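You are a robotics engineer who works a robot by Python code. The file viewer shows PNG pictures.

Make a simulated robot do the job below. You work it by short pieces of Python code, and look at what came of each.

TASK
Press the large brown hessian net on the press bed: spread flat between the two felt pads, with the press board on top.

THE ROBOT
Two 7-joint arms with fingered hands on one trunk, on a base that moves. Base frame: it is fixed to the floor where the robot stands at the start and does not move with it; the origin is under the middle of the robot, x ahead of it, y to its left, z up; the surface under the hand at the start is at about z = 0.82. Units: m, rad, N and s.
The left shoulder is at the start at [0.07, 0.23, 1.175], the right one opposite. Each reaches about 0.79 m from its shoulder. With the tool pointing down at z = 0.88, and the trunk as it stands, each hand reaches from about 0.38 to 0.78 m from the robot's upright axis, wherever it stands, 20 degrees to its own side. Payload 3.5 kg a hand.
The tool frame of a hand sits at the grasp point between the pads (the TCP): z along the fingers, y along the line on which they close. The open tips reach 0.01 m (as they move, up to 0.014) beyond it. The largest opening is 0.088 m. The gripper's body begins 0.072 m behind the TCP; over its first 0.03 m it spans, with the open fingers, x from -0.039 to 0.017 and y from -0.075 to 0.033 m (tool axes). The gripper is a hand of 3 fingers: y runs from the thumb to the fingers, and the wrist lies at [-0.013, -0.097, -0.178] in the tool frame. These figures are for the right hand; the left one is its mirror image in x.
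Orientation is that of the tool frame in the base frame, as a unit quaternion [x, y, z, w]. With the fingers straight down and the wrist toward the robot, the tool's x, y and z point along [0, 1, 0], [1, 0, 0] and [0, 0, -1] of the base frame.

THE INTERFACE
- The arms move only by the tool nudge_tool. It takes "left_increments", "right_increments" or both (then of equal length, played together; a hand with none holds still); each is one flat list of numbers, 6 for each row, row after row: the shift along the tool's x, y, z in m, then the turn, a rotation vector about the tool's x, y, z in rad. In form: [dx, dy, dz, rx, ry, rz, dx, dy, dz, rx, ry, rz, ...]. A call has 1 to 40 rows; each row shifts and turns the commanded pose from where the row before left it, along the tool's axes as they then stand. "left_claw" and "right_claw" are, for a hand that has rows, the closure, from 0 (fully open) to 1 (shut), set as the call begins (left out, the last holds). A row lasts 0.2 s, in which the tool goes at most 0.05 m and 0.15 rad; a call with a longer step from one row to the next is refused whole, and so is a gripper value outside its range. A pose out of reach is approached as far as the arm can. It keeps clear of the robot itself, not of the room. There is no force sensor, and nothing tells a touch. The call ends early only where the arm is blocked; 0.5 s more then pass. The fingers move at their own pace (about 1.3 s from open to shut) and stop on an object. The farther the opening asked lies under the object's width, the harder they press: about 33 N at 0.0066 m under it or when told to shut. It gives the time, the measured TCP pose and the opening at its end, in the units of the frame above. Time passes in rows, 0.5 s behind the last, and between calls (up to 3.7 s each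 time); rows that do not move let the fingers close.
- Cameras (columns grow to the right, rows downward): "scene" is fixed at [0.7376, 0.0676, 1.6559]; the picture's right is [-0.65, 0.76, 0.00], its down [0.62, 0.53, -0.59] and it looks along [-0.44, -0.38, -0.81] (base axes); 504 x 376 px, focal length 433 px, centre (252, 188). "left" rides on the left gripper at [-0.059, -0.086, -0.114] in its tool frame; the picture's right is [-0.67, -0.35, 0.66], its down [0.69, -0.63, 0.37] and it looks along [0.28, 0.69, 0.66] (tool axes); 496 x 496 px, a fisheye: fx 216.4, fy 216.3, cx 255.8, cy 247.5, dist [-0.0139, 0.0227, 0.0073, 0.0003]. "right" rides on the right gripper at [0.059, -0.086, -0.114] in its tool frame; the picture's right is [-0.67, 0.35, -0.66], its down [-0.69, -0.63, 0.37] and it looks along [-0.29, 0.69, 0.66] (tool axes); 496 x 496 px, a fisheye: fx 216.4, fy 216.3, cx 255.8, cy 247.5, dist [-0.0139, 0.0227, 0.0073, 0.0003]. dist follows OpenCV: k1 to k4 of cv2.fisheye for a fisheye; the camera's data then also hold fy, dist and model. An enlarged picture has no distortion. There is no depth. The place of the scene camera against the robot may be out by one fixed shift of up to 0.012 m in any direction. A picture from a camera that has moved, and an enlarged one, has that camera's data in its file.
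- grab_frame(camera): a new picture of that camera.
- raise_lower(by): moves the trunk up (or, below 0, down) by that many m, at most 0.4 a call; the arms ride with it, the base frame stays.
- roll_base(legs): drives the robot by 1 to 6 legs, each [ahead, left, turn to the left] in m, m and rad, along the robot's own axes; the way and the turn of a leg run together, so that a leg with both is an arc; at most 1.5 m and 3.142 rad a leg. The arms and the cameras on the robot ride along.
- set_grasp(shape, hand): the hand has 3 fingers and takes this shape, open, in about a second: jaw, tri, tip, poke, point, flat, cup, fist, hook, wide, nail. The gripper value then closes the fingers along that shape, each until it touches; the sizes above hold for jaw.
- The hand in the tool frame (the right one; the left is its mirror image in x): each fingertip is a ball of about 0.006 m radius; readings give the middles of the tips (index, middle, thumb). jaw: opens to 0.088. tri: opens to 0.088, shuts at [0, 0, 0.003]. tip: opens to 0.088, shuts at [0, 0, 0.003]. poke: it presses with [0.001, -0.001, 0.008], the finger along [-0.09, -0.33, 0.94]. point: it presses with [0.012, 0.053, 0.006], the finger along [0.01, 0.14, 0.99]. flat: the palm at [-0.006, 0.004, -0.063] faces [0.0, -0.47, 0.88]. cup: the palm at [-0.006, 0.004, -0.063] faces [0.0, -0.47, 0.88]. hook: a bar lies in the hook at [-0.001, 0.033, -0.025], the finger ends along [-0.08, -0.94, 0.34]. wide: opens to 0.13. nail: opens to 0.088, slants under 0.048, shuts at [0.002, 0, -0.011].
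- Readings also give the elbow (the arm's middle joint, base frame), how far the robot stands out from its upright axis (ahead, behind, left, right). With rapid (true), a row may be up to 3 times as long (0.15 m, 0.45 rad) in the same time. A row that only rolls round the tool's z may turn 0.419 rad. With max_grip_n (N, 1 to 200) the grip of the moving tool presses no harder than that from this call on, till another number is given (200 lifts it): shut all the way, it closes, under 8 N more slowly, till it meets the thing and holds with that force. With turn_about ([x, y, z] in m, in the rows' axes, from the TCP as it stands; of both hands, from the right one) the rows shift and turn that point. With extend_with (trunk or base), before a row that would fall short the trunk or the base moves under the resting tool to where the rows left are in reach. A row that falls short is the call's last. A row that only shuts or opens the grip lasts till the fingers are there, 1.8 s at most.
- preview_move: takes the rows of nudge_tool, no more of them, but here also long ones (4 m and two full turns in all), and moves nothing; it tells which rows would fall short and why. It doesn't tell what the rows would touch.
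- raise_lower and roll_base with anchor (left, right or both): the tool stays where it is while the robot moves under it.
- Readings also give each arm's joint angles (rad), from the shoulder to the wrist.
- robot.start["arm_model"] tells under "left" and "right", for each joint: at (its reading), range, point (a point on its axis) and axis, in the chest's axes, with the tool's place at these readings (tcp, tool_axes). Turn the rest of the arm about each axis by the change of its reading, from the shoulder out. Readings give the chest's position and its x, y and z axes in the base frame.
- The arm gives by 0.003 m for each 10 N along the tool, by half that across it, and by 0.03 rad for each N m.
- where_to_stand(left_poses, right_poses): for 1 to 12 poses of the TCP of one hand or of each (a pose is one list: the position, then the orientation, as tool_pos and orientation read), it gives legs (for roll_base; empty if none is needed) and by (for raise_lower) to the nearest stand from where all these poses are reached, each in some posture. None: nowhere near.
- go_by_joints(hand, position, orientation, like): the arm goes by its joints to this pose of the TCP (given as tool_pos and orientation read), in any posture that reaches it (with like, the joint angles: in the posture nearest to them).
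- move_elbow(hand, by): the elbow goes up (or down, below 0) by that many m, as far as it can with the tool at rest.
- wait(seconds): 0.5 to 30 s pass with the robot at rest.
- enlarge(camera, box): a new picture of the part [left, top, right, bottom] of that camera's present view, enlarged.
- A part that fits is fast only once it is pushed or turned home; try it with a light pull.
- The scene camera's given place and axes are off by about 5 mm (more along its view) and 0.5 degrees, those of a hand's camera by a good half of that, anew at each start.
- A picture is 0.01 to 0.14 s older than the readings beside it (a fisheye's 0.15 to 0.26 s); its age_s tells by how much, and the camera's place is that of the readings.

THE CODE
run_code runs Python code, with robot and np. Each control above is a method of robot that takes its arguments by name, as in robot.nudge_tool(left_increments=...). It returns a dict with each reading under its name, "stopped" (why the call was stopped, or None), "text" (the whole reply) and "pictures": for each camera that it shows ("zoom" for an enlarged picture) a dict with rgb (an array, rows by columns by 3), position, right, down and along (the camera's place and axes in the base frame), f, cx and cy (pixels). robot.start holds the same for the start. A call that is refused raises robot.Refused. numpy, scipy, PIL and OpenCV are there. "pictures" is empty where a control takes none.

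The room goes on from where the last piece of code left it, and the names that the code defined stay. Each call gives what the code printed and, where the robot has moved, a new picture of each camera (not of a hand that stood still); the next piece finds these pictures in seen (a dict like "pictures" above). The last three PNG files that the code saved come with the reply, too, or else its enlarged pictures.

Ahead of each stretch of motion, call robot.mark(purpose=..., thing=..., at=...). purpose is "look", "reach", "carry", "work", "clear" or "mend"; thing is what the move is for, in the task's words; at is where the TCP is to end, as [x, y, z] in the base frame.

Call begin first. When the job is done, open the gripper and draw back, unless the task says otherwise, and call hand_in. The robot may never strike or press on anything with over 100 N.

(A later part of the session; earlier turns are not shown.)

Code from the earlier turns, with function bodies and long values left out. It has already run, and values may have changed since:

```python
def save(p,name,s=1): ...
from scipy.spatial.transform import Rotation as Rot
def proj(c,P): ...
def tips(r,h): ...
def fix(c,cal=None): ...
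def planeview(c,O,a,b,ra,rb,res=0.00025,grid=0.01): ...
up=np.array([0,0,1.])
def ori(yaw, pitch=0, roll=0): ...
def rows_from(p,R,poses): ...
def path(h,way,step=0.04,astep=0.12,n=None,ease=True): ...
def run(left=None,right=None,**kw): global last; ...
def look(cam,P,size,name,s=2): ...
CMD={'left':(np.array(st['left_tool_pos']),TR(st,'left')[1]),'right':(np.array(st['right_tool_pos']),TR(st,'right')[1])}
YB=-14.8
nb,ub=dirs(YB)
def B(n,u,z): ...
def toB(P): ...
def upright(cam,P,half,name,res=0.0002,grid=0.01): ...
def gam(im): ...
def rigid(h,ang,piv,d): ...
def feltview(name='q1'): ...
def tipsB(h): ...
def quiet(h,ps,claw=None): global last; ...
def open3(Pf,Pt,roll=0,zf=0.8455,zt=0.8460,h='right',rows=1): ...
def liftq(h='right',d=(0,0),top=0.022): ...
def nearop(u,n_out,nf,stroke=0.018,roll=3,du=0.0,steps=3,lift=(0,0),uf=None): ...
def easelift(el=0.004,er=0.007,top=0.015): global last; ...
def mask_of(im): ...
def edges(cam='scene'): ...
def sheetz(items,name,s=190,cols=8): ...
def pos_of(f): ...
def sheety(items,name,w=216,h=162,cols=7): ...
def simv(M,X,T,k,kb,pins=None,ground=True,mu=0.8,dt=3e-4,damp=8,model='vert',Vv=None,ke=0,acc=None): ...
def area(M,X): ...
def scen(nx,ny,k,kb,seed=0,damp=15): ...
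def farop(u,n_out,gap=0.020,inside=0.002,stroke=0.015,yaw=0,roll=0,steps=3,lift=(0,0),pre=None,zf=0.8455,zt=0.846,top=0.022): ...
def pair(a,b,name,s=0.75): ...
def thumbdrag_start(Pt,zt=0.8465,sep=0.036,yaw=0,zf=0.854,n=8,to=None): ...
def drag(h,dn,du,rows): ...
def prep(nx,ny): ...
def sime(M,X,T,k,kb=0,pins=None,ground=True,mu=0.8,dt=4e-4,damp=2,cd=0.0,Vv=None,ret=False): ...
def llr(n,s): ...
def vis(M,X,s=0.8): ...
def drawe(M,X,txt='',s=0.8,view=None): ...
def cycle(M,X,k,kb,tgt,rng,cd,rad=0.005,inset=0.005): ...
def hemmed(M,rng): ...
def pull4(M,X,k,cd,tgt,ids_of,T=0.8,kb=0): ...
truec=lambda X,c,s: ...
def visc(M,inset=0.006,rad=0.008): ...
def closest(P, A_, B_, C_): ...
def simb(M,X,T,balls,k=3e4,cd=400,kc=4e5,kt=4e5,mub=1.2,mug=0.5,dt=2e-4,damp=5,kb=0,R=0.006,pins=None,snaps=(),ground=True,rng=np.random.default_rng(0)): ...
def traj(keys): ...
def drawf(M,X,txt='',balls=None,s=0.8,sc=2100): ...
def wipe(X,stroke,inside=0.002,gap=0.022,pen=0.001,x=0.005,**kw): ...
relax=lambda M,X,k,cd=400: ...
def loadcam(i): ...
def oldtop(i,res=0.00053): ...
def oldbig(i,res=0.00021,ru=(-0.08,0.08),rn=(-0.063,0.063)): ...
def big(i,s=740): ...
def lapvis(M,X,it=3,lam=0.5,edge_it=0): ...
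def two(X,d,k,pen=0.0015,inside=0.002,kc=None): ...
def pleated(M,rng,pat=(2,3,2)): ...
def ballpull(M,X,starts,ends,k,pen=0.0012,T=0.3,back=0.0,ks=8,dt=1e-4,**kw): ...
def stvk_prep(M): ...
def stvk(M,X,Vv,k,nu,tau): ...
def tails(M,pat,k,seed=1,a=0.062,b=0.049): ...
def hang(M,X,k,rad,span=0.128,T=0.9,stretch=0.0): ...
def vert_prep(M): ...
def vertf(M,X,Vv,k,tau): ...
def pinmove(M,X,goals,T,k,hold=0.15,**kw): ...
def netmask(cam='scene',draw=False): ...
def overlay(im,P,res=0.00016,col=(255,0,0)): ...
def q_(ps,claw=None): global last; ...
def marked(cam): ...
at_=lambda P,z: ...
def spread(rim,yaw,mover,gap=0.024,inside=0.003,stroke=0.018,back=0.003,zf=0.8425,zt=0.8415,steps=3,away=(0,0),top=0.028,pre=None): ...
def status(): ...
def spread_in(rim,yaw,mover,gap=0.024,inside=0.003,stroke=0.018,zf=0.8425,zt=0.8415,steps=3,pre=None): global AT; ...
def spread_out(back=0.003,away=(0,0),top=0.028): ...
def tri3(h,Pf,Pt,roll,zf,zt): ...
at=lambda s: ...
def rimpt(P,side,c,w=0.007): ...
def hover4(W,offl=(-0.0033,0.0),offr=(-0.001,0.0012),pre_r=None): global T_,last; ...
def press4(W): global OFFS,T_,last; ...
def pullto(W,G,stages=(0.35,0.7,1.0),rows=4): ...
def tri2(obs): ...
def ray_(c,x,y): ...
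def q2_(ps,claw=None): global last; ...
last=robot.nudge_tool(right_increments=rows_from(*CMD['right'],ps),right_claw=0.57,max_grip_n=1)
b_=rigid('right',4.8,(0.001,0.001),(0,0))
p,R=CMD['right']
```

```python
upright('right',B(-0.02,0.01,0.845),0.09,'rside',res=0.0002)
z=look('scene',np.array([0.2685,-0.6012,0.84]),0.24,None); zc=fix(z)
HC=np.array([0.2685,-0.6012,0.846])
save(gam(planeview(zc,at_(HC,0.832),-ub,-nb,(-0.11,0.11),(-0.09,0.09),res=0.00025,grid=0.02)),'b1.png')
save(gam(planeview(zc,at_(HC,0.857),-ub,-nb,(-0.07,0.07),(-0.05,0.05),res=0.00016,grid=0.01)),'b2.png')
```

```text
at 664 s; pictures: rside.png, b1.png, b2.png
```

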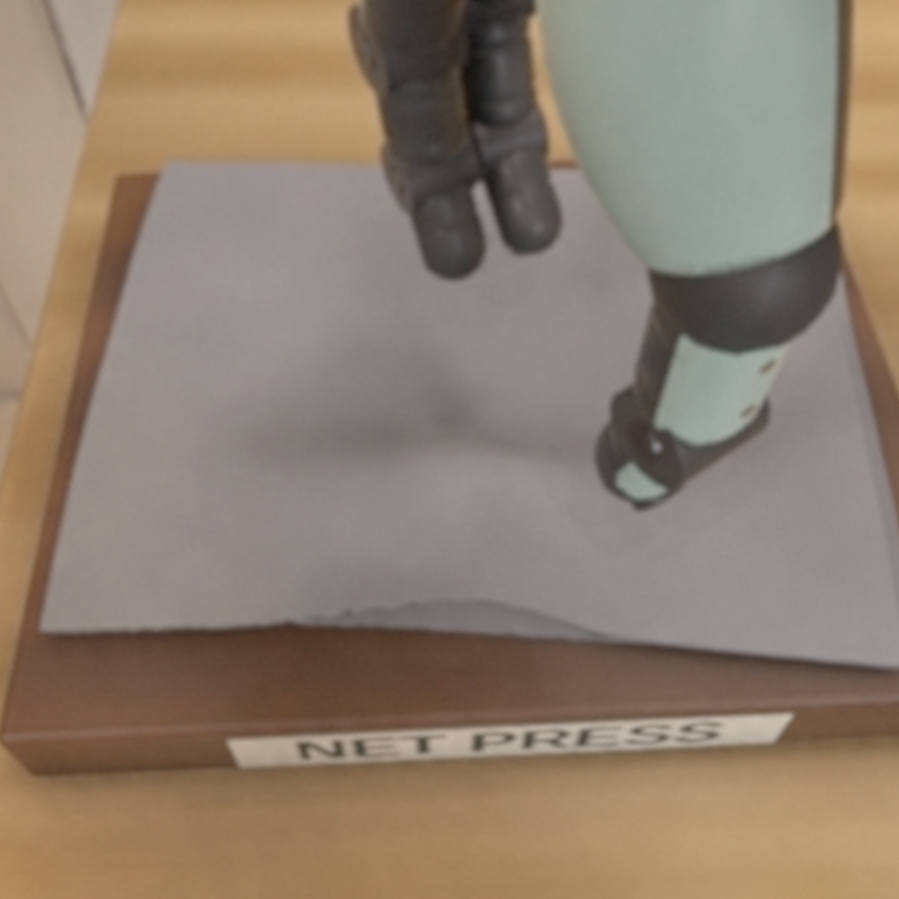

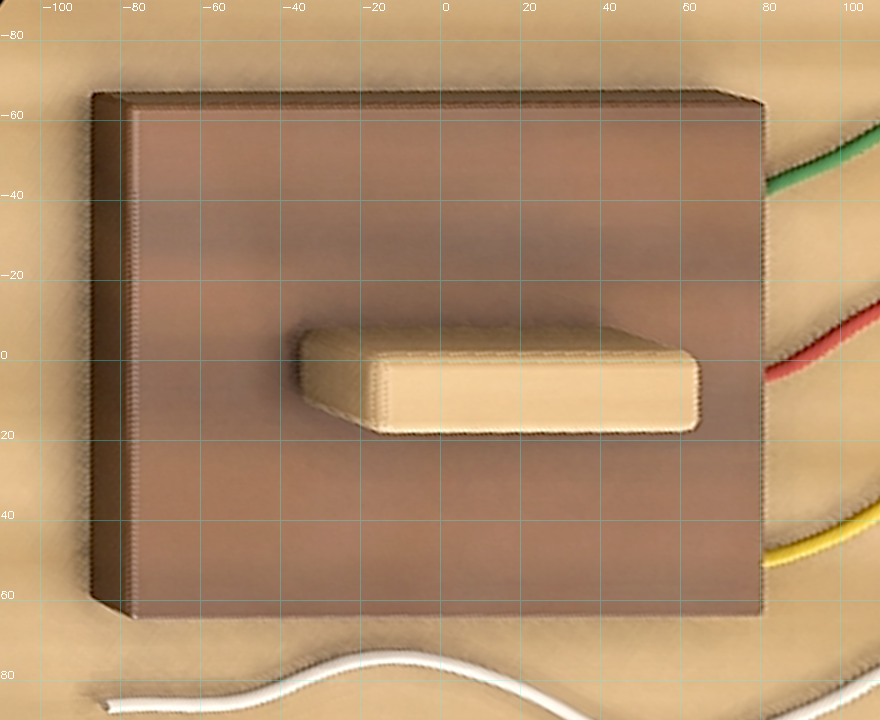

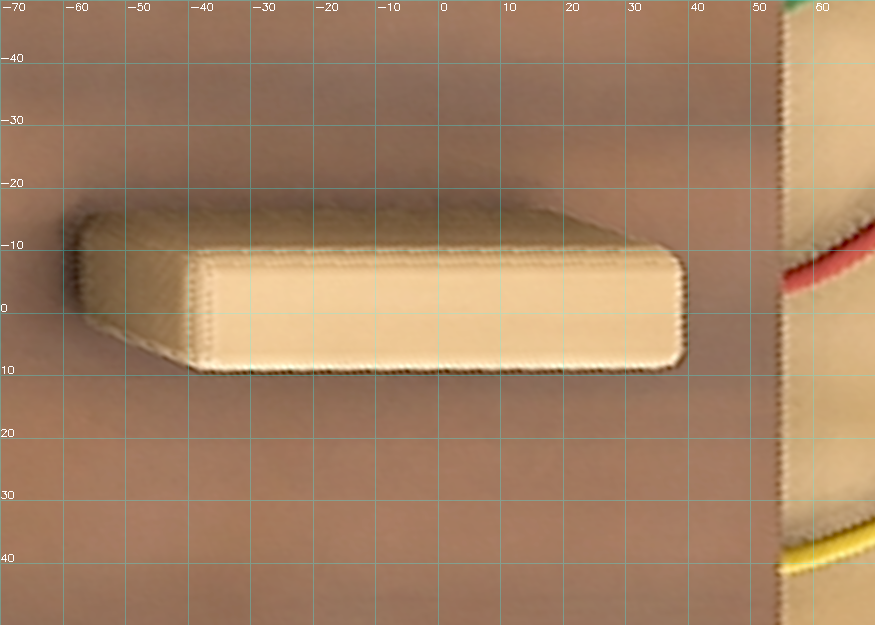

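```python
ims=[]
for cam,sz in (('scene',0.2),('right',0.2),('left',0.2)):
    z=fix(look(cam,B(-0.03,0.0,0.843),sz,None))
    im=planeview(z,B(0,0,0.842),-ub,-nb,(-0.1,0.1),(-0.01,0.085),res=0.0002,grid=0.01)
    g=im.astype(float); g=np.clip((g-50)*2.2,0,255).astype(np.uint8)
    ims.append(g); print(cam,toB(z['position']))
save(np.vstack(ims),'n3.png')
```

```text
scene [0.2906 0.2817 1.6433]
right [-0.1397  0.0157  1.0139]
left [-0.0519  0.2349  1.0204]
at 664 s; pictures: n3.png
```

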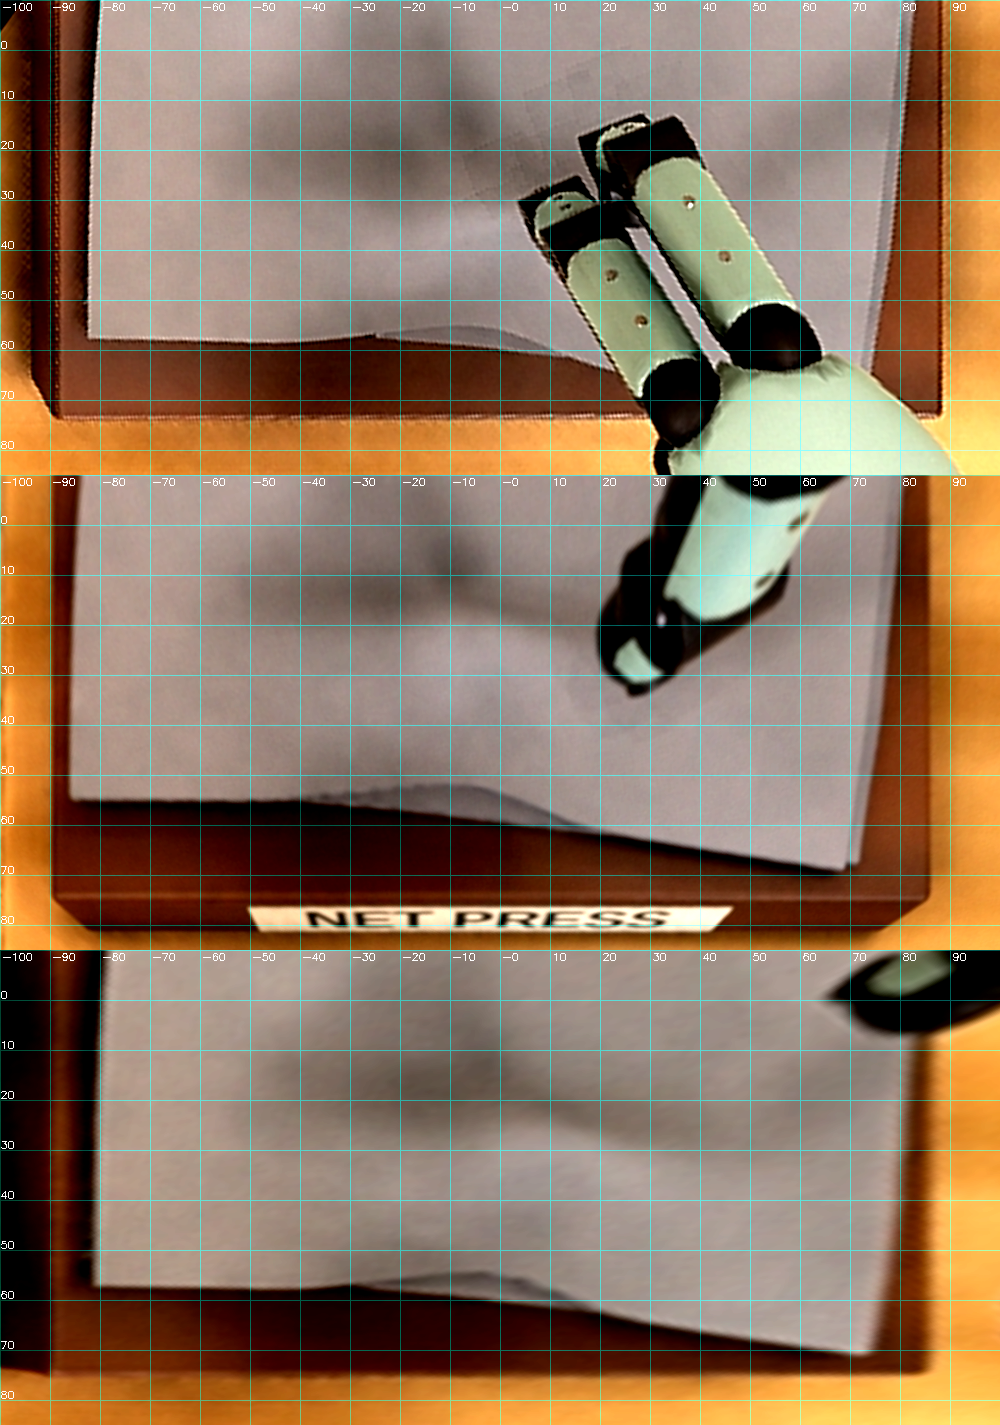

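```python
CMD['right']=(np.array(last['right_tool_pos']),CMD['right'][1]) if False else CMD['right']
print(CMD['right'][0],last['right_tool_pos'],last['right_shape'],last['right_fingertips'])
HC2=HC-0.002*ub+0.0*nb
Rb=ori(YB+0.5)
way=[(np.array([0.365,-0.25,0.925]),ori(-2)),(np.array([0.345,-0.45,0.93]),ori(-10)),(at_(HC2,0.905)+0.01*ub,Rb),(at_(HC2,0.885),Rb)]
ps=path('right',way,step=0.045)
print(len(ps))
full=ps+[(at_(HC2,0.847),Rb),(at_(HC2,0.90),Rb),(np.array([0.345,-0.45,0.93]),Rb),(np.array([0.38,-0.28,0.925]),ori(YB-2)),(B(0,0,0.91),ori(YB-4)),(B(0,0,0.87),ori(YB-4))]
r=robot.preview_move(right_increments=rows_from(*CMD['right'],full)); print(r['text'])
```

```text
[ 0.3363 -0.132   0.9002] [0.3357, -0.1321, 0.8967] jaw [[0.0044, 0.0256, 0.0024], [-0.0098, 0.0241, 0.0036], [0.0002, -0.025, 0.002]]
14
every row is in reach
right fingertips at the last pose, as now bent (base frame): [[0.398, -0.14, 0.864], [0.393, -0.154, 0.864], [0.349, -0.128, 0.865]]
at 664 s; pictures: scene
```

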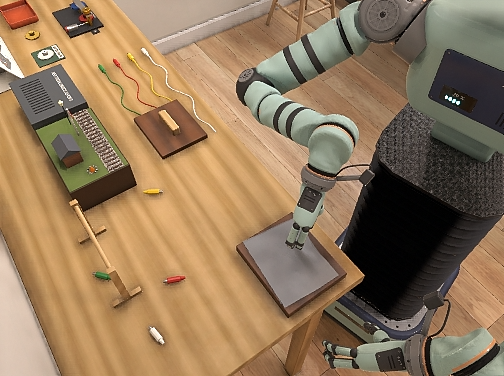

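```python
Rm=Rot.from_quat(last['right_orientation']).as_matrix()
print(np.degrees(Rot.from_matrix(CMD['right'][1].T@Rm).as_rotvec()))
CMD['right']=(np.array(last['right_tool_pos']),Rm)
robot.mark(purpose='reach',thing='press board',at=[float(x) for x in at_(HC2,0.847)])
ps=path('right',way,step=0.045)
run(right=ps,right_claw=0.40,max_grip_n=40)
print(np.degrees(Rot.from_matrix(Rb.T@Rot.from_quat(last['right_orientation']).as_matrix()).as_rotvec()))
z=fix(look('right',at_(HC2,0.85),0.17,None))
save(gam(planeview(z,at_(HC2,0.855),-ub,-nb,(-0.07,0.07),(-0.05,0.05),res=0.00016,grid=0.01)),'b2.png')
save(gam(planeview(z,at_(HC2,0.832),-ub,-nb,(-0.1,0.1),(-0.08,0.08),res=0.00025,grid=0.02)),'b1.png')
look('scene',at_(HC2,0.86),0.2,'brd')
print([np.round([(t-HC2)@nb,(t-HC2)@ub,t[2]],4) for t in tips(last,'right')])
```

```text
[ 0.1637 -0.1117  0.3141]
t 667.7 stopped None chest [-0.0949, -0.0015, 1.1496]
right pos [ 0.2707 -0.6054  0.8839] err [ 0.0027 -0.0023 -0.0011] rot err [0.0032 0.0025 0.0058] w 0.0514
  tips tool [[0.0048, 0.0326, 0.0033], [-0.0091, 0.0318, 0.003], [0.0002, -0.033, 0.0024]] 
  tips [[0.3035, -0.6086, 0.8805], [0.2994, -0.6219, 0.8808], [0.2387, -0.5972, 0.8816]] 
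  q [-0.319, 1.197, 0.492, 1.698, 1.513, -1.164, 0.443] elbow [-0.1076, -0.5232, 1.0555]
[ 0.1809  0.1406 -0.3313]
[array([0.0357, 0.0038, 0.8805]), array([ 0.0351, -0.0101,  0.8808]), array([-0.0298, -0.0018,  0.8816])]
at 668 s; pictures: scene, right, b2.png, b1.png, brd.png
```

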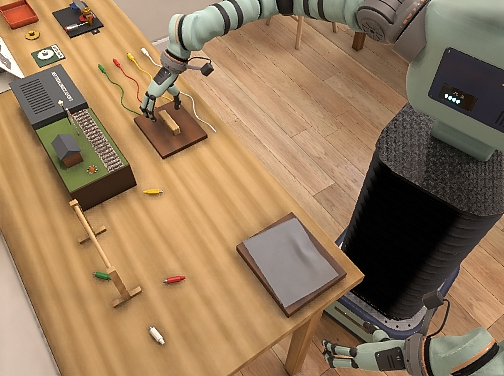

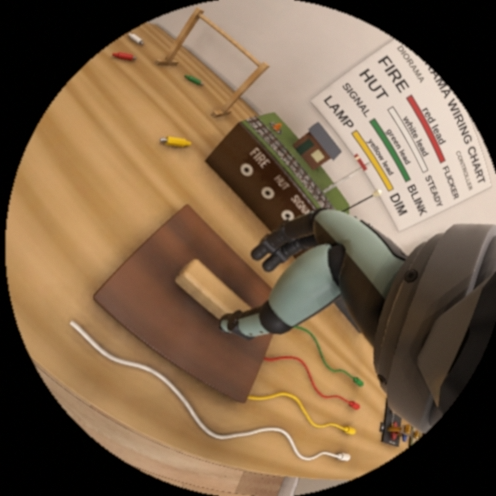

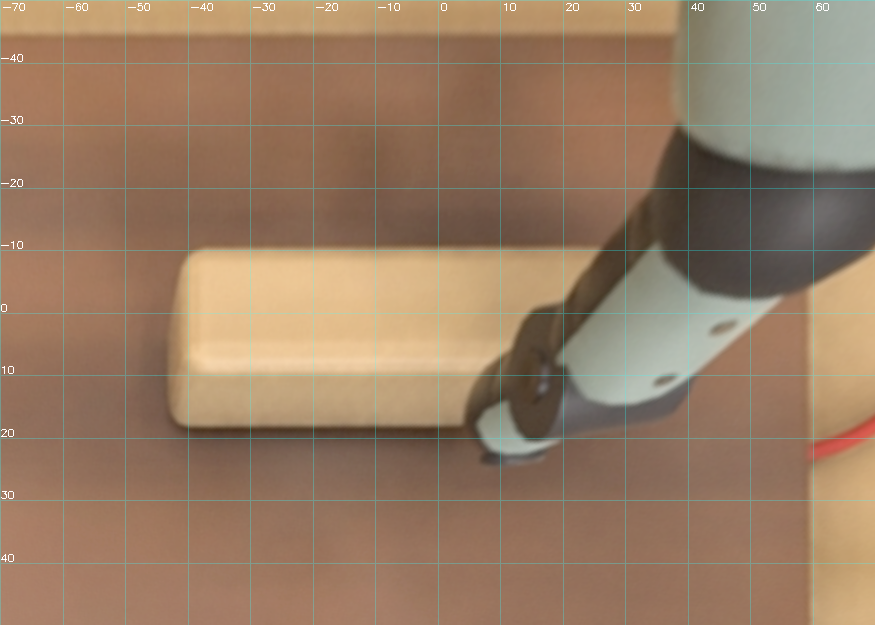

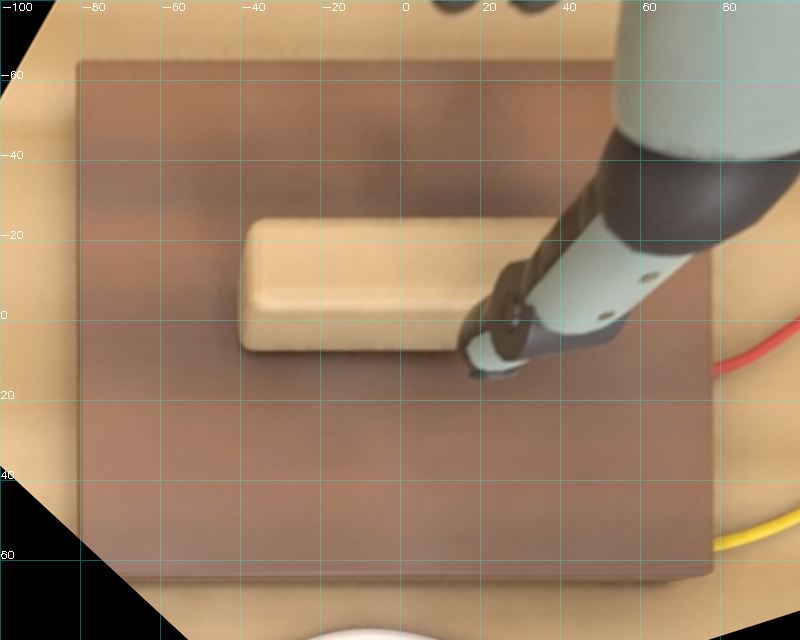

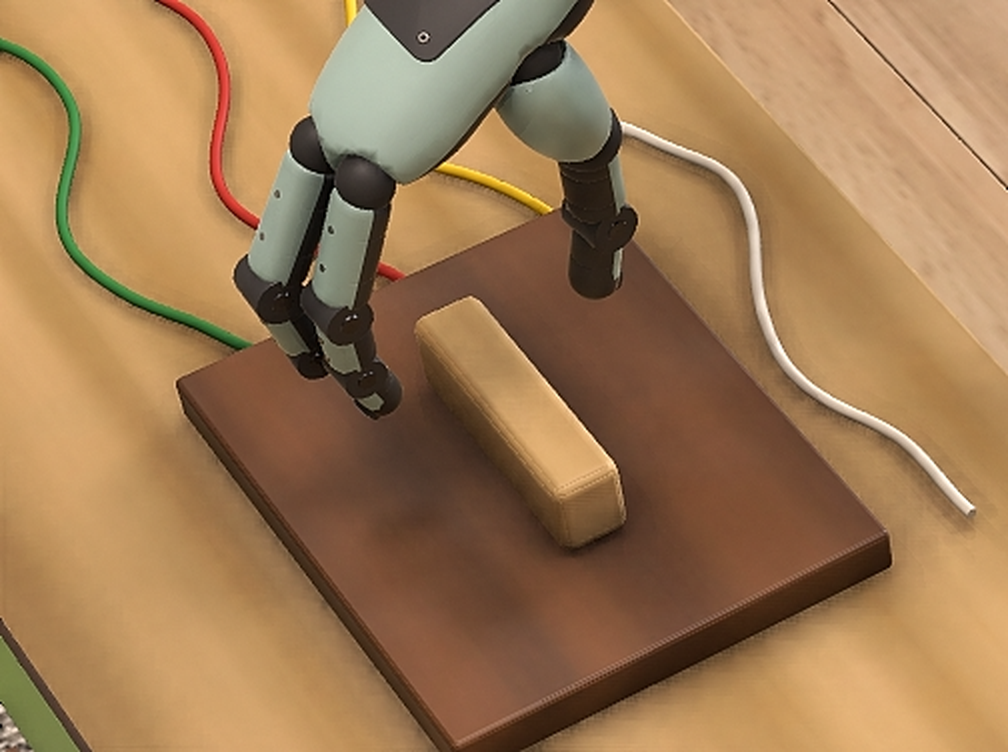

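```python
feltview('q3')
CMD['right']=(np.array(last['right_tool_pos']),Rot.from_quat(last['right_orientation']).as_matrix())
HG=at_(HC2+0.001*nb+0.002*ub,0.8465); Rb=ori(YB+0.3)
robot.mark(purpose='reach',thing='press board',at=[float(x) for x in HG])
run(right=path('right',[(at_(HG,0.868),Rb),(HG,Rb)],n=4))
run(right=[CMD['right']],right_claw=1.0,max_grip_n=30)
look('scene',at_(HC2,0.86),0.2,'brd')
```

```text
t 668.9 stopped None chest [-0.0939, -0.0014, 1.1484]
right pos [ 0.2689 -0.5983  0.8479] err [-0.0006  0.0032  0.0014] rot err [-0.0016 -0.0012 -0.0007] w 0.0514
  tips tool [[0.0048, 0.0326, 0.0033], [-0.0091, 0.0318, 0.003], [0.0002, -0.033, 0.0024]] 
  tips [[0.3017, -0.6018, 0.8446], [0.2974, -0.6151, 0.845], [0.237, -0.5898, 0.8454]] 
  q [-0.29, 1.122, 0.429, 1.693, 1.41, -1.11, 0.428] elbow [-0.1105, -0.5183, 1.0325]
t 671.0 stopped None chest [-0.0939, -0.0015, 1.1484]
right pos [ 0.269  -0.5986  0.8476] err [-0.0005  0.0029  0.0011] rot err [-0.0016 -0.0012 -0.0007] w 0.0167
  tips tool [[0.0043, 0.0128, 0.0032], [-0.009, 0.0133, 0.0027], [-0.0003, -0.0137, 0.0023]] 
  tips [[0.2825, -0.5977, 0.8444], [0.2796, -0.6107, 0.8449], [0.2557, -0.5955, 0.8453]] 
  q [-0.29, 1.122, 0.429, 1.691, 1.408, -1.11, 0.426] elbow [-0.1092, -0.5168, 1.0308]
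at 671 s; pictures: scene, right, q3.png, brd.png
```

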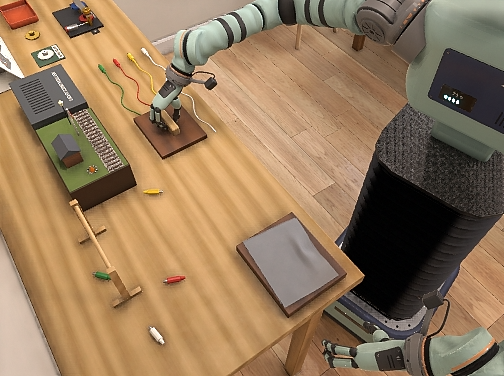

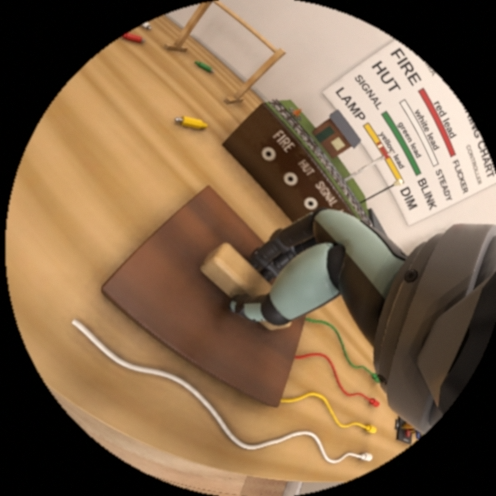

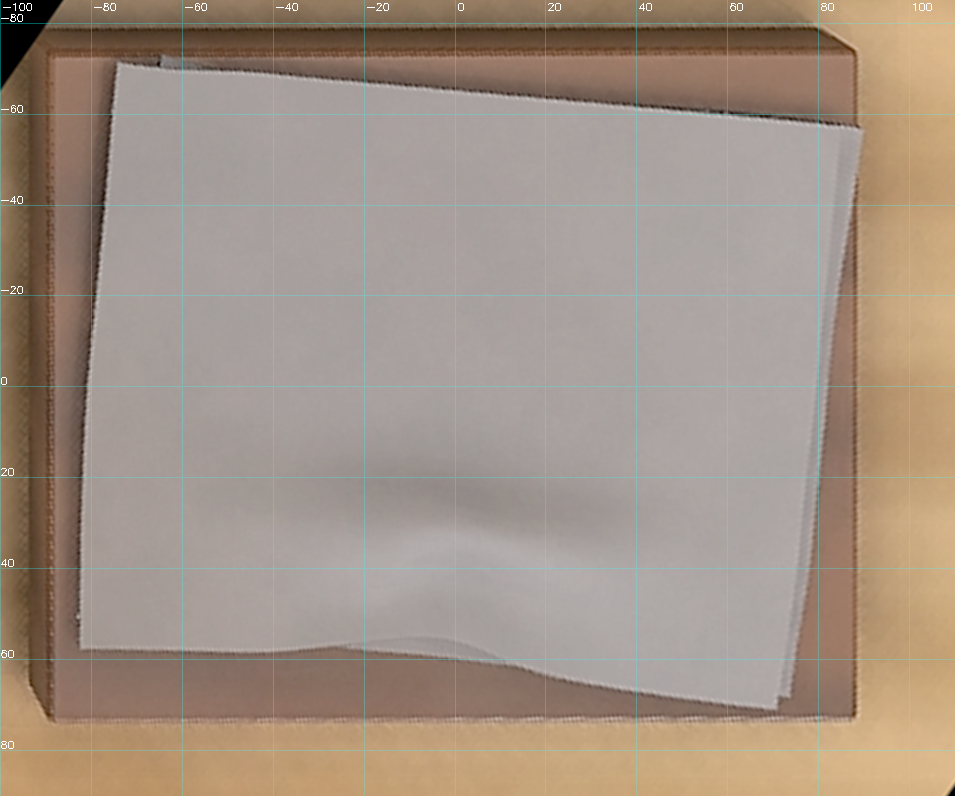

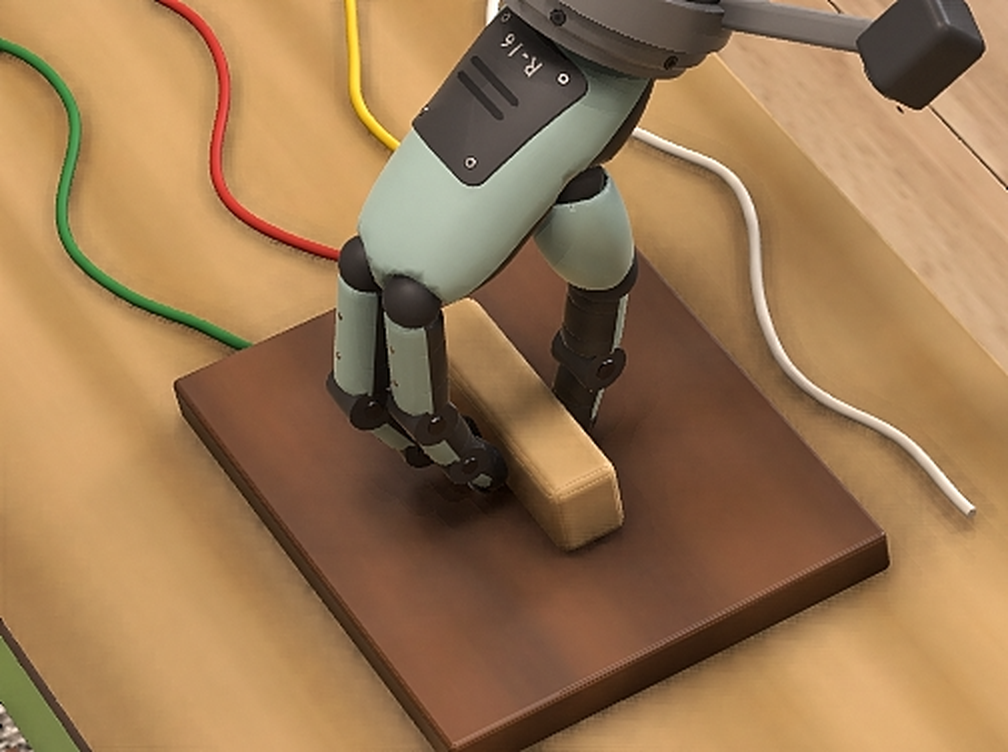

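```python
Pg=np.array(last['right_tool_pos']); Rg=Rot.from_quat(last['right_orientation']).as_matrix()
zg=fix(look('right',at_(HC2,0.835),0.2,None))
im0=planeview(zg,at_(Pg,0.832),-ub,-nb,(-0.1,0.1),(-0.08,0.08),res=0.00032,grid=0.02)
p,R=CMD['right']
robot.mark(purpose='carry',thing='press board',at=[float(x) for x in B(0.001,0.001,0.873)])
run(right=[(p+up*d,R) for d in (0.004,0.012,0.026,0.042,0.05)])
P1=np.array(last['right_tool_pos']); R1=Rot.from_quat(last['right_orientation']).as_matrix()
def inhand():
    P1=np.array(last['right_tool_pos']); R1=Rot.from_quat(last['right_orientation']).as_matrix(); Q=R1@Rg.T
    z=fix(look('right',P1+Q@(at_(HC2,0.835)-Pg),0.2,None))
    return planeview(z,P1+Q@(at_(Pg,0.832)-Pg),-Q@ub,-Q@nb,(-0.1,0.1),(-0.08,0.08),res=0.00032,grid=0.02)
save(gam(np.hstack([im0,inhand()])),'b1.png')
look('scene',at_(HC2,0.88),0.24,'brd')
```

```text
t 672.3 stopped None chest [-0.0937, -0.0016, 1.1484]
right pos [ 0.27   -0.5992  0.8976] err [0.0005 0.0023 0.0011] rot err [-0.0016 -0.0012 -0.0007] w 0.0134
  tips tool [[0.0043, 0.0128, 0.0032], [-0.0103, 0.0134, 0.0032], [-0.0003, -0.0137, 0.0023]] 
  tips [[0.2835, -0.5983, 0.8944], [0.2804, -0.6125, 0.8944], [0.2567, -0.5961, 0.8953]] 
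  q [-0.344, 1.213, 0.529, 1.738, 1.515, -1.187, 0.492] elbow [-0.1099, -0.5296, 1.0593]
at 672 s; pictures: scene, right, b1.png, brd.png
```

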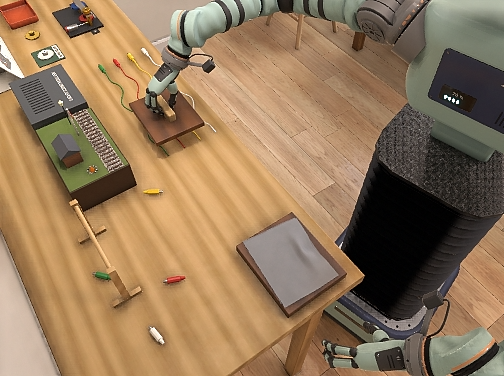

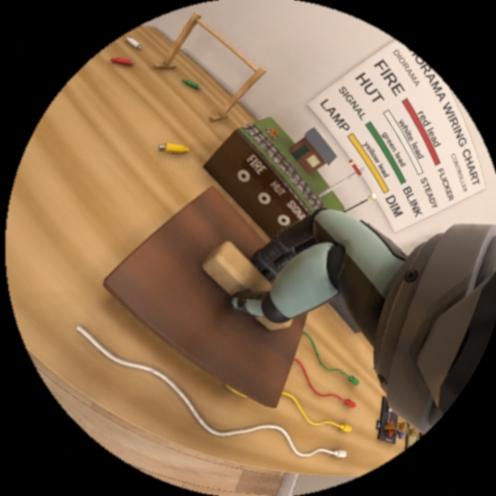

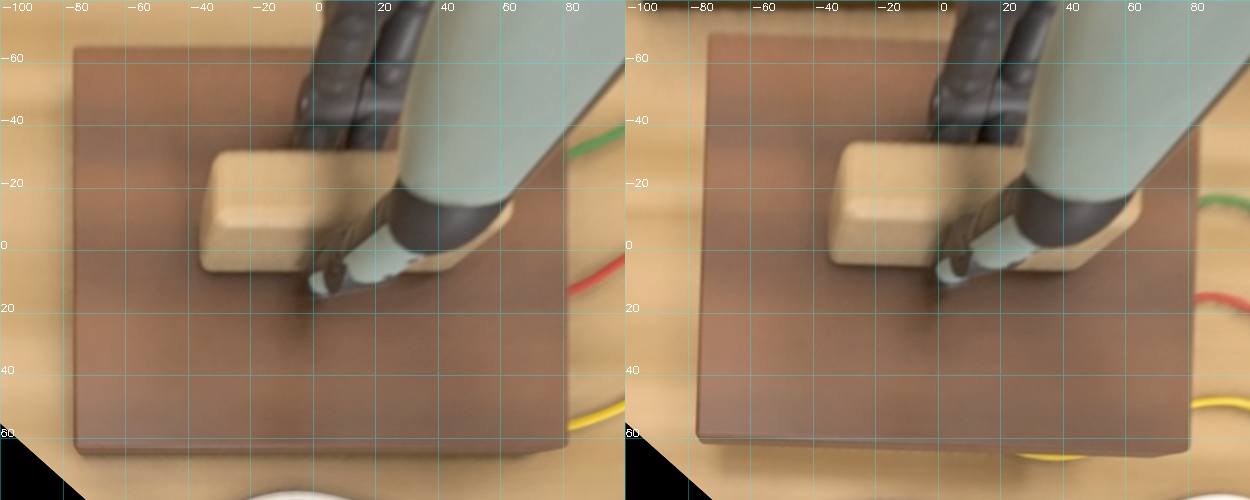

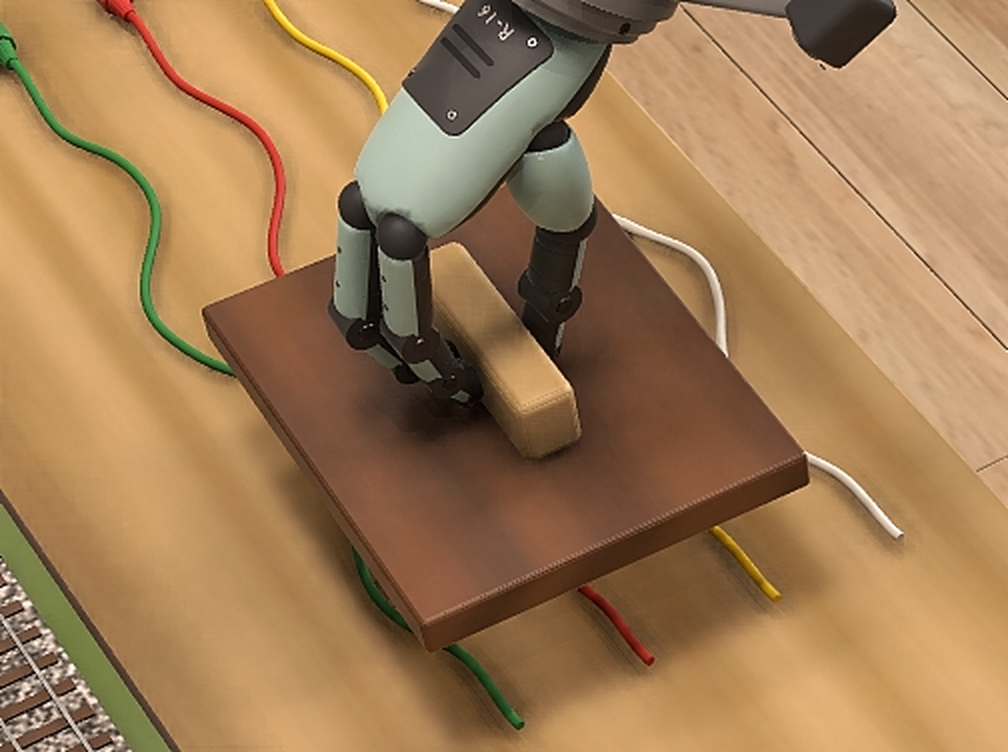

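```python
zs=look('scene',at_(HC2,0.88),0.24,'brd')
zr=look('right',at_(HC2,0.88),0.26,'brr')
print(zs['rgb'].shape,zs['f'],zs['cx'],zr['rgb'].shape,zr['f'],zr['cx'])
```

```text
(376, 504, 3) 1733.7 594.0 (496, 496, 3) 115.6 247.8
at 672 s; pictures: brd.png, brr.png
```

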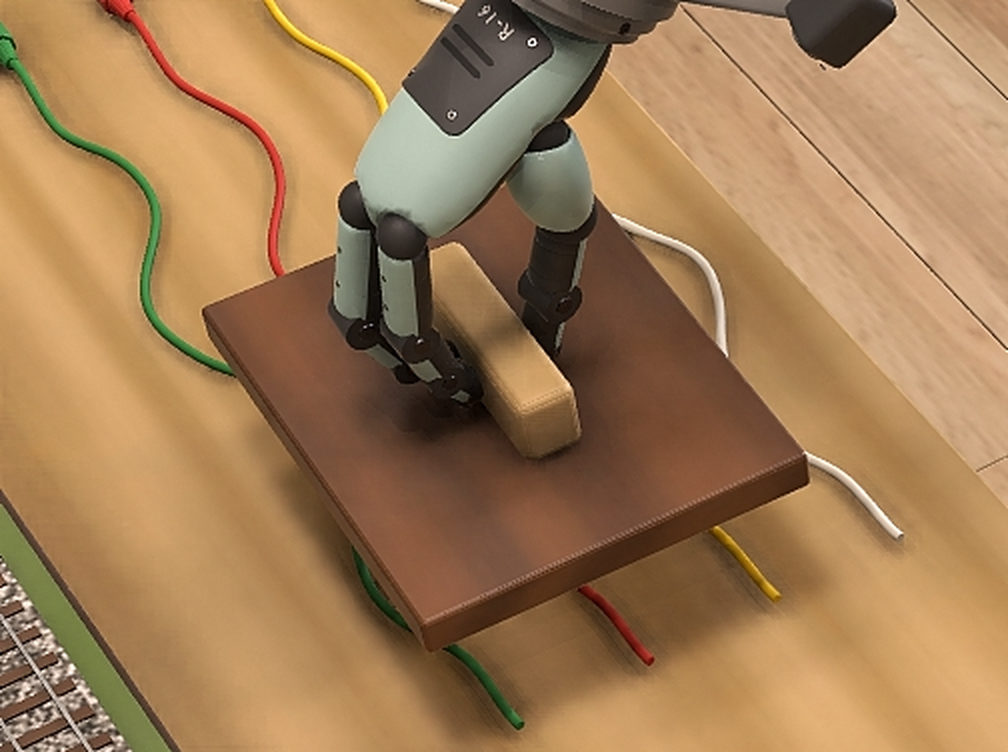

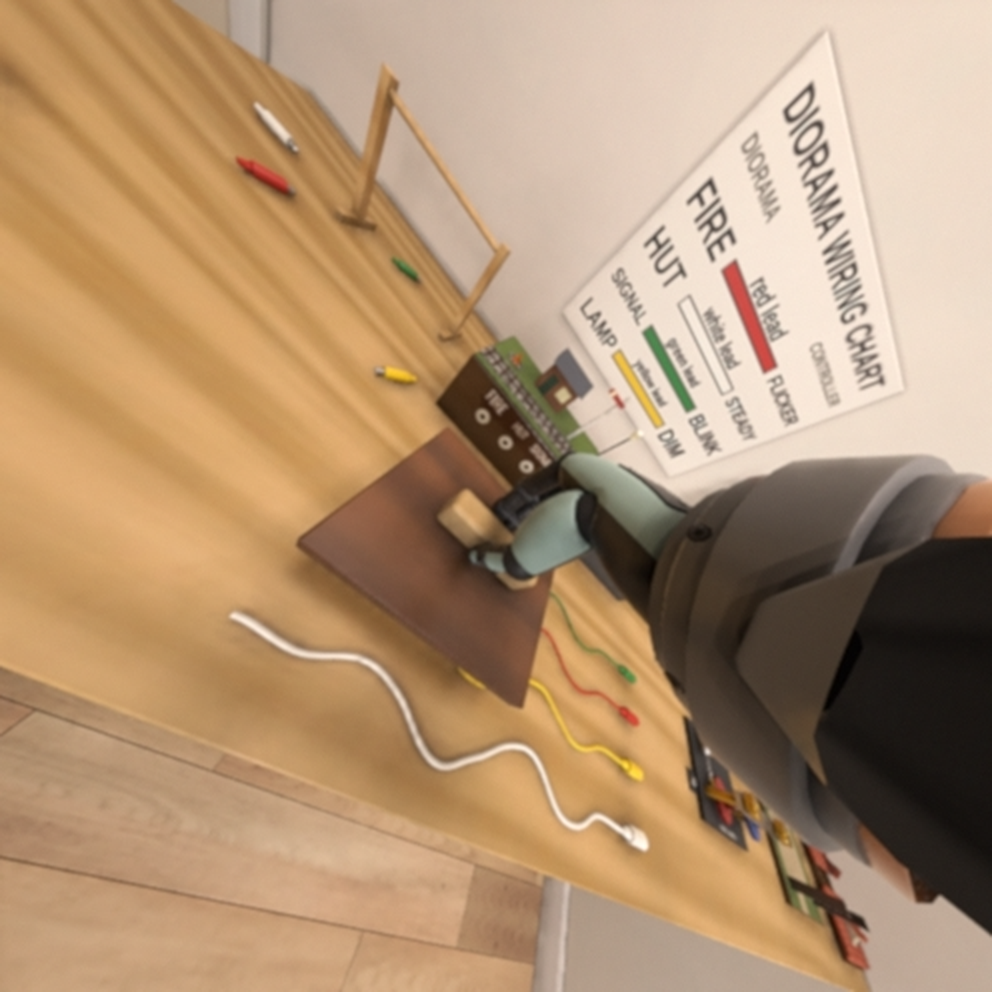

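```python
from scipy.optimize import least_squares
cs,cr=fix(zs),fix(zr)
hn,hu=0.064,0.079
cor={'FL':(hn,hu),'FR':(hn,-hu),'NL':(-hn,hu),'NR':(-hn,-hu)}
Mb=np.stack([nb,ub,up],1)
def fitboard(obs,C0):
    def pts(x,k,dz=0): return C0+Mb@x[:3]+Mb@Rot.from_rotvec(x[3:]).as_matrix()@np.array([*cor[k],dz])
    def res(x): return np.concatenate([(proj(c,pts(x,k,dz))-np.array(uv)/2)*np.linalg.norm(C0-c['position'])/c['f']*1000 for c,k,dz,uv in obs])
    s=least_squares(res,np.zeros(6)); print('res mm',np.round(s.fun,1)); print('d n,u,z mm',np.round(s.x[:3]*1000,1),'rot about n,u,z deg',np.round(np.degrees(s.x[3:]),2)); return s.x
obs=[(cs,'FR',0,(203,309)),(cs,'FL',0,(425,625)),(cs,'NL',0,(806,451)),(cs,'FL',-0.012,(430,653)),(cs,'NL',-0.012,(809,483)),
     (cr,'FL',0,(449,427)),(cr,'NL',0,(298,541)),(cr,'NR',0,(522,707))]
xb=fitboard(obs,P1-up*(Pg[2]-0.832))
```

```text
res mm [-0.9  0.9 -0.7 -0.1 -0.4  0.8 -0.1 -0.2 -0.4 -0.4 -0.7 -0.7 -0.5  0.3
  0.1  1.1]
d n,u,z mm [ 2. -4.  0.] rot about n,u,z deg [ 0.33 -0.74 -1.43]
at 672 s; pictures: none, as the robot has not moved
```

```python
CMD['right']=(np.array(last['right_tool_pos']),Rot.from_quat(last['right_orientation']).as_matrix())
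Rp=ori(YB-1.8); TP=lambda z:B(-0.002,0.0035,z)
way=[(np.array([0.285,-0.53,0.915]),Rb),(np.array([0.325,-0.40,0.925]),Rb),(np.array([0.36,-0.25,0.922]),ori(YB-1)),(TP(0.91)-0.012*ub,Rp),(TP(0.895),Rp)]
ps=path('right',way,step=0.035)
r=robot.preview_move(right_increments=rows_from(*CMD['right'],ps+[(TP(0.868),Rp)])); print(len(ps),r['text'])
if 'every row is in reach' in r['text']:
    robot.mark(purpose='carry',thing='press board',at=[float(x) for x in TP(0.872)])
    run(right=ps)
    zs=look('scene',B(0,0,0.86),0.22,'brd'); zr=look('right',B(0,0,0.87),0.2,'brr')
    upright('left',B(0,0,0.855),0.11,'lside',res=0.00025)
```

```text
16 every row is in reach
right fingertips at the last pose, as now bent (base frame): [[0.384, -0.132, 0.865], [0.381, -0.146, 0.865], [0.358, -0.129, 0.866]]
t 676.6 stopped None chest [-0.0925, 0.0016, 1.1488]
right pos [ 0.373  -0.1327  0.8948] err [ 0.0023 -0.001  -0.0002] rot err [-0.0004 -0.0028  0.0015] w 0.0128
  tips tool [[0.0043, 0.0128, 0.0032], [-0.0103, 0.0134, 0.0032], [-0.0003, -0.0137, 0.0023]] 
  tips [[0.3865, -0.1322, 0.8916], [0.3829, -0.1464, 0.8916], [0.3598, -0.1291, 0.8925]] 
  q [0.939, 0.717, -0.836, 2.096, 1.319, -2.327, 2.283] elbow [0.1791, -0.3787, 1.0011]
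at 677 s; pictures: scene, right, brd.png, brr.png, lside.png
```

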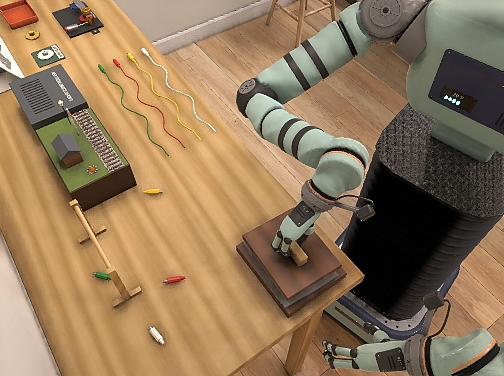

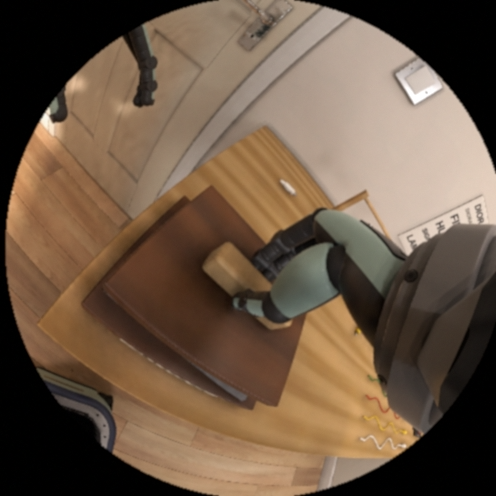

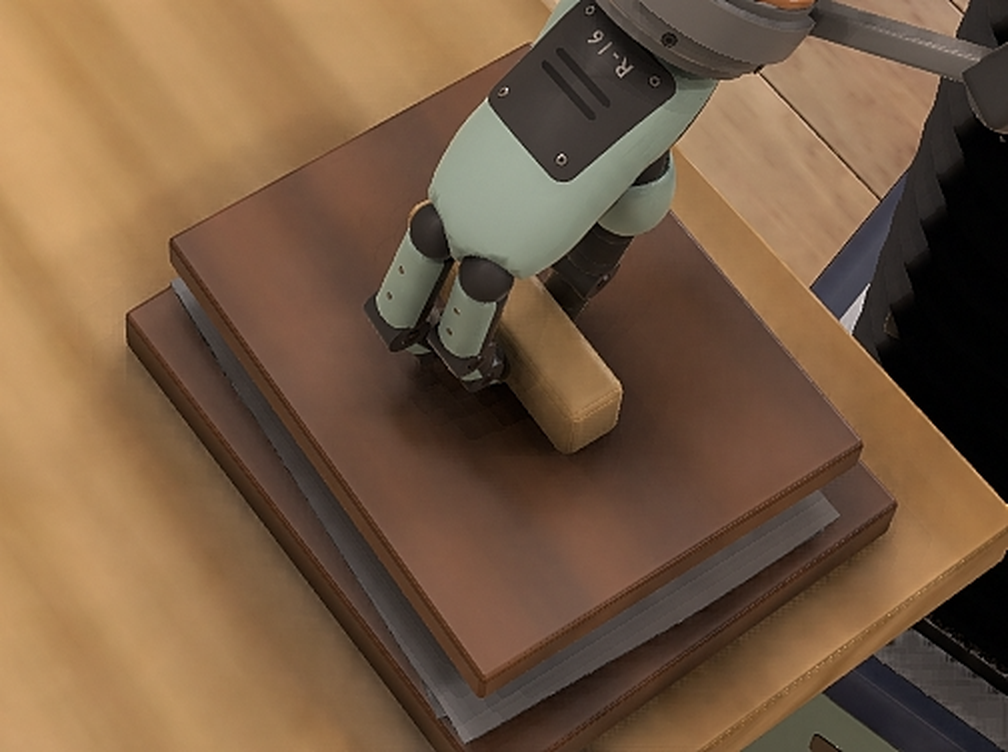

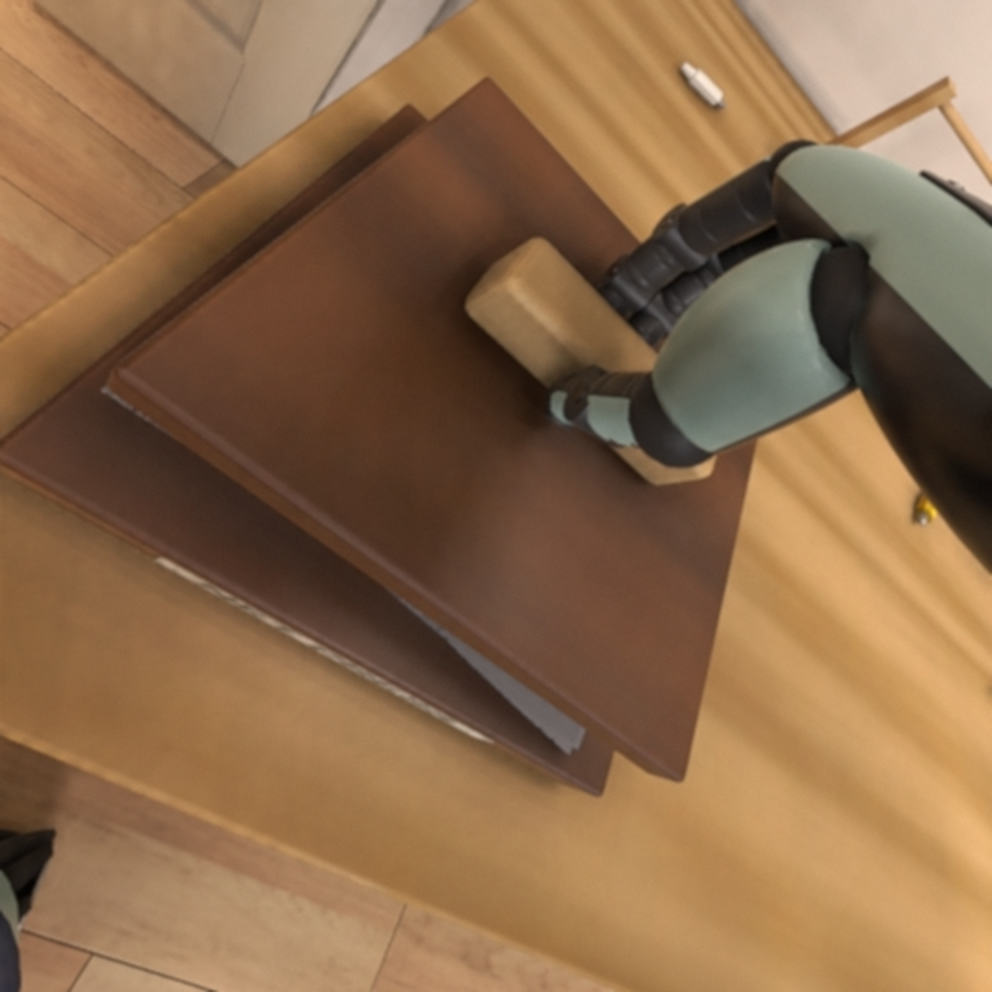

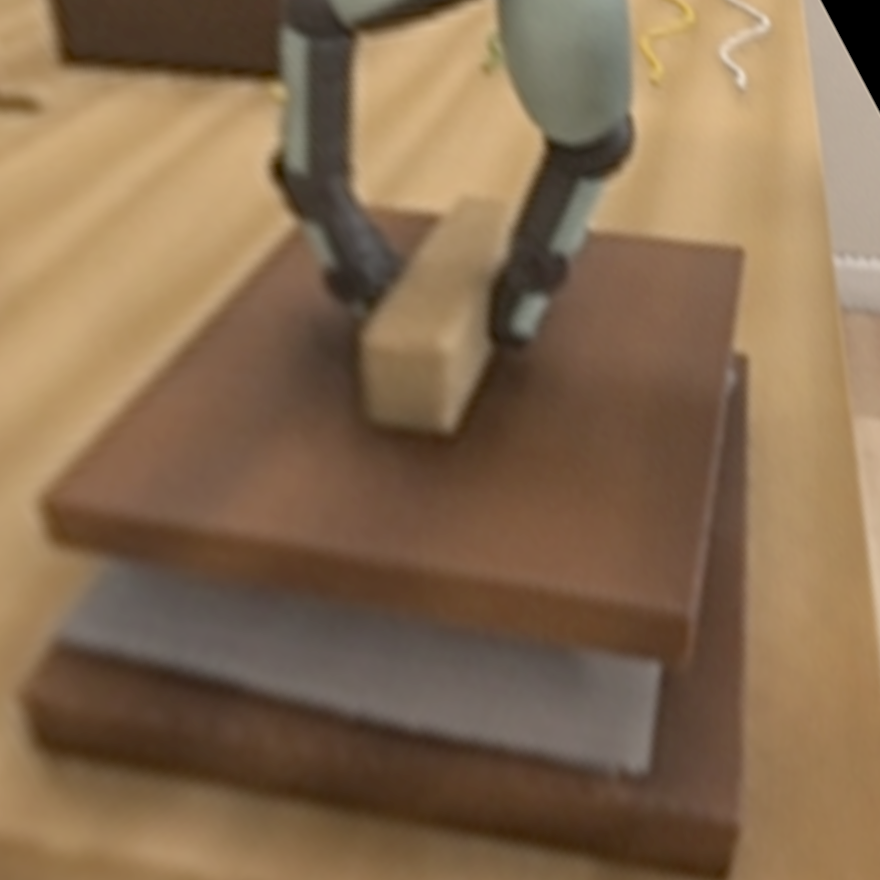

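```python
cs,cr=fix(zs),fix(zr)
obs=[(cs,'FR',0,(170,239)),(cs,'FL',0,(485,680)),(cs,'NL',0,(863,441)),(cs,'FL',-0.012,(480,699)),
     (cr,'FL',0,(488,76)),(cr,'NL',0,(117,371)),(cr,'NR',0,(683,782))]
xb=fitboard(obs,B(0,0,0.879))
print(toB(np.array(last['right_tool_pos'])))
```

```text
res mm [-0.9  2.2 -0.8  0.9  0.   1.1 -0.   0.7  2.4 -1.3 -0.5  1.3  0.6  2.1]
d n,u,z mm [ 1.3 -1.4  1. ] rot about n,u,z deg [ 1.92 -0.35 -2.56]
[0.0005 0.0031 0.8948]
at 677 s; pictures: none, as the robot has not moved
```

```python
p,R=CMD['right']; zc=last['right_tool_pos'][2]
robot.mark(purpose='carry',thing='press board',at=[float(x) for x in TP(0.872)])
d0=-0.001*nb+0.001*ub
run(right=[(p+d0*f-up*(zc-z),R) for f,z in ((0.5,0.890),(1,0.884),(1,0.880),(1,0.877),(1,0.8745),(1,0.873),(1,0.872))])
zs=look('scene',B(0,0,0.85),0.24,'brd'); zr=look('right',B(0,0,0.85),0.2,'brr')
upright('left',B(0,0,0.85),0.11,'lside',res=0.00025)
print(toB(np.array(last['right_tool_pos'])))
```

```text
t 678.0 stopped None chest [-0.0931, 0.0007, 1.1482]
right pos [ 0.3713 -0.1319  0.8728] err [ 0.0013 -0.0014  0.0006] rot err [-0.0004 -0.0028  0.0015] w 0.0128
  tips tool [[0.0043, 0.0128, 0.0032], [-0.0103, 0.0134, 0.0032], [-0.0012, -0.0141, 0.0019]] 
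  tips [[0.3848, -0.1314, 0.8696], [0.3812, -0.1456, 0.8696], [0.3574, -0.129, 0.8709]] 
  q [0.899, 0.705, -0.866, 2.077, 1.22, -2.257, 2.243] elbow [0.1756, -0.3783, 0.991]
[-0.0014  0.0035  0.8728]
at 678 s; pictures: scene, right, brd.png, brr.png, lside.png
```

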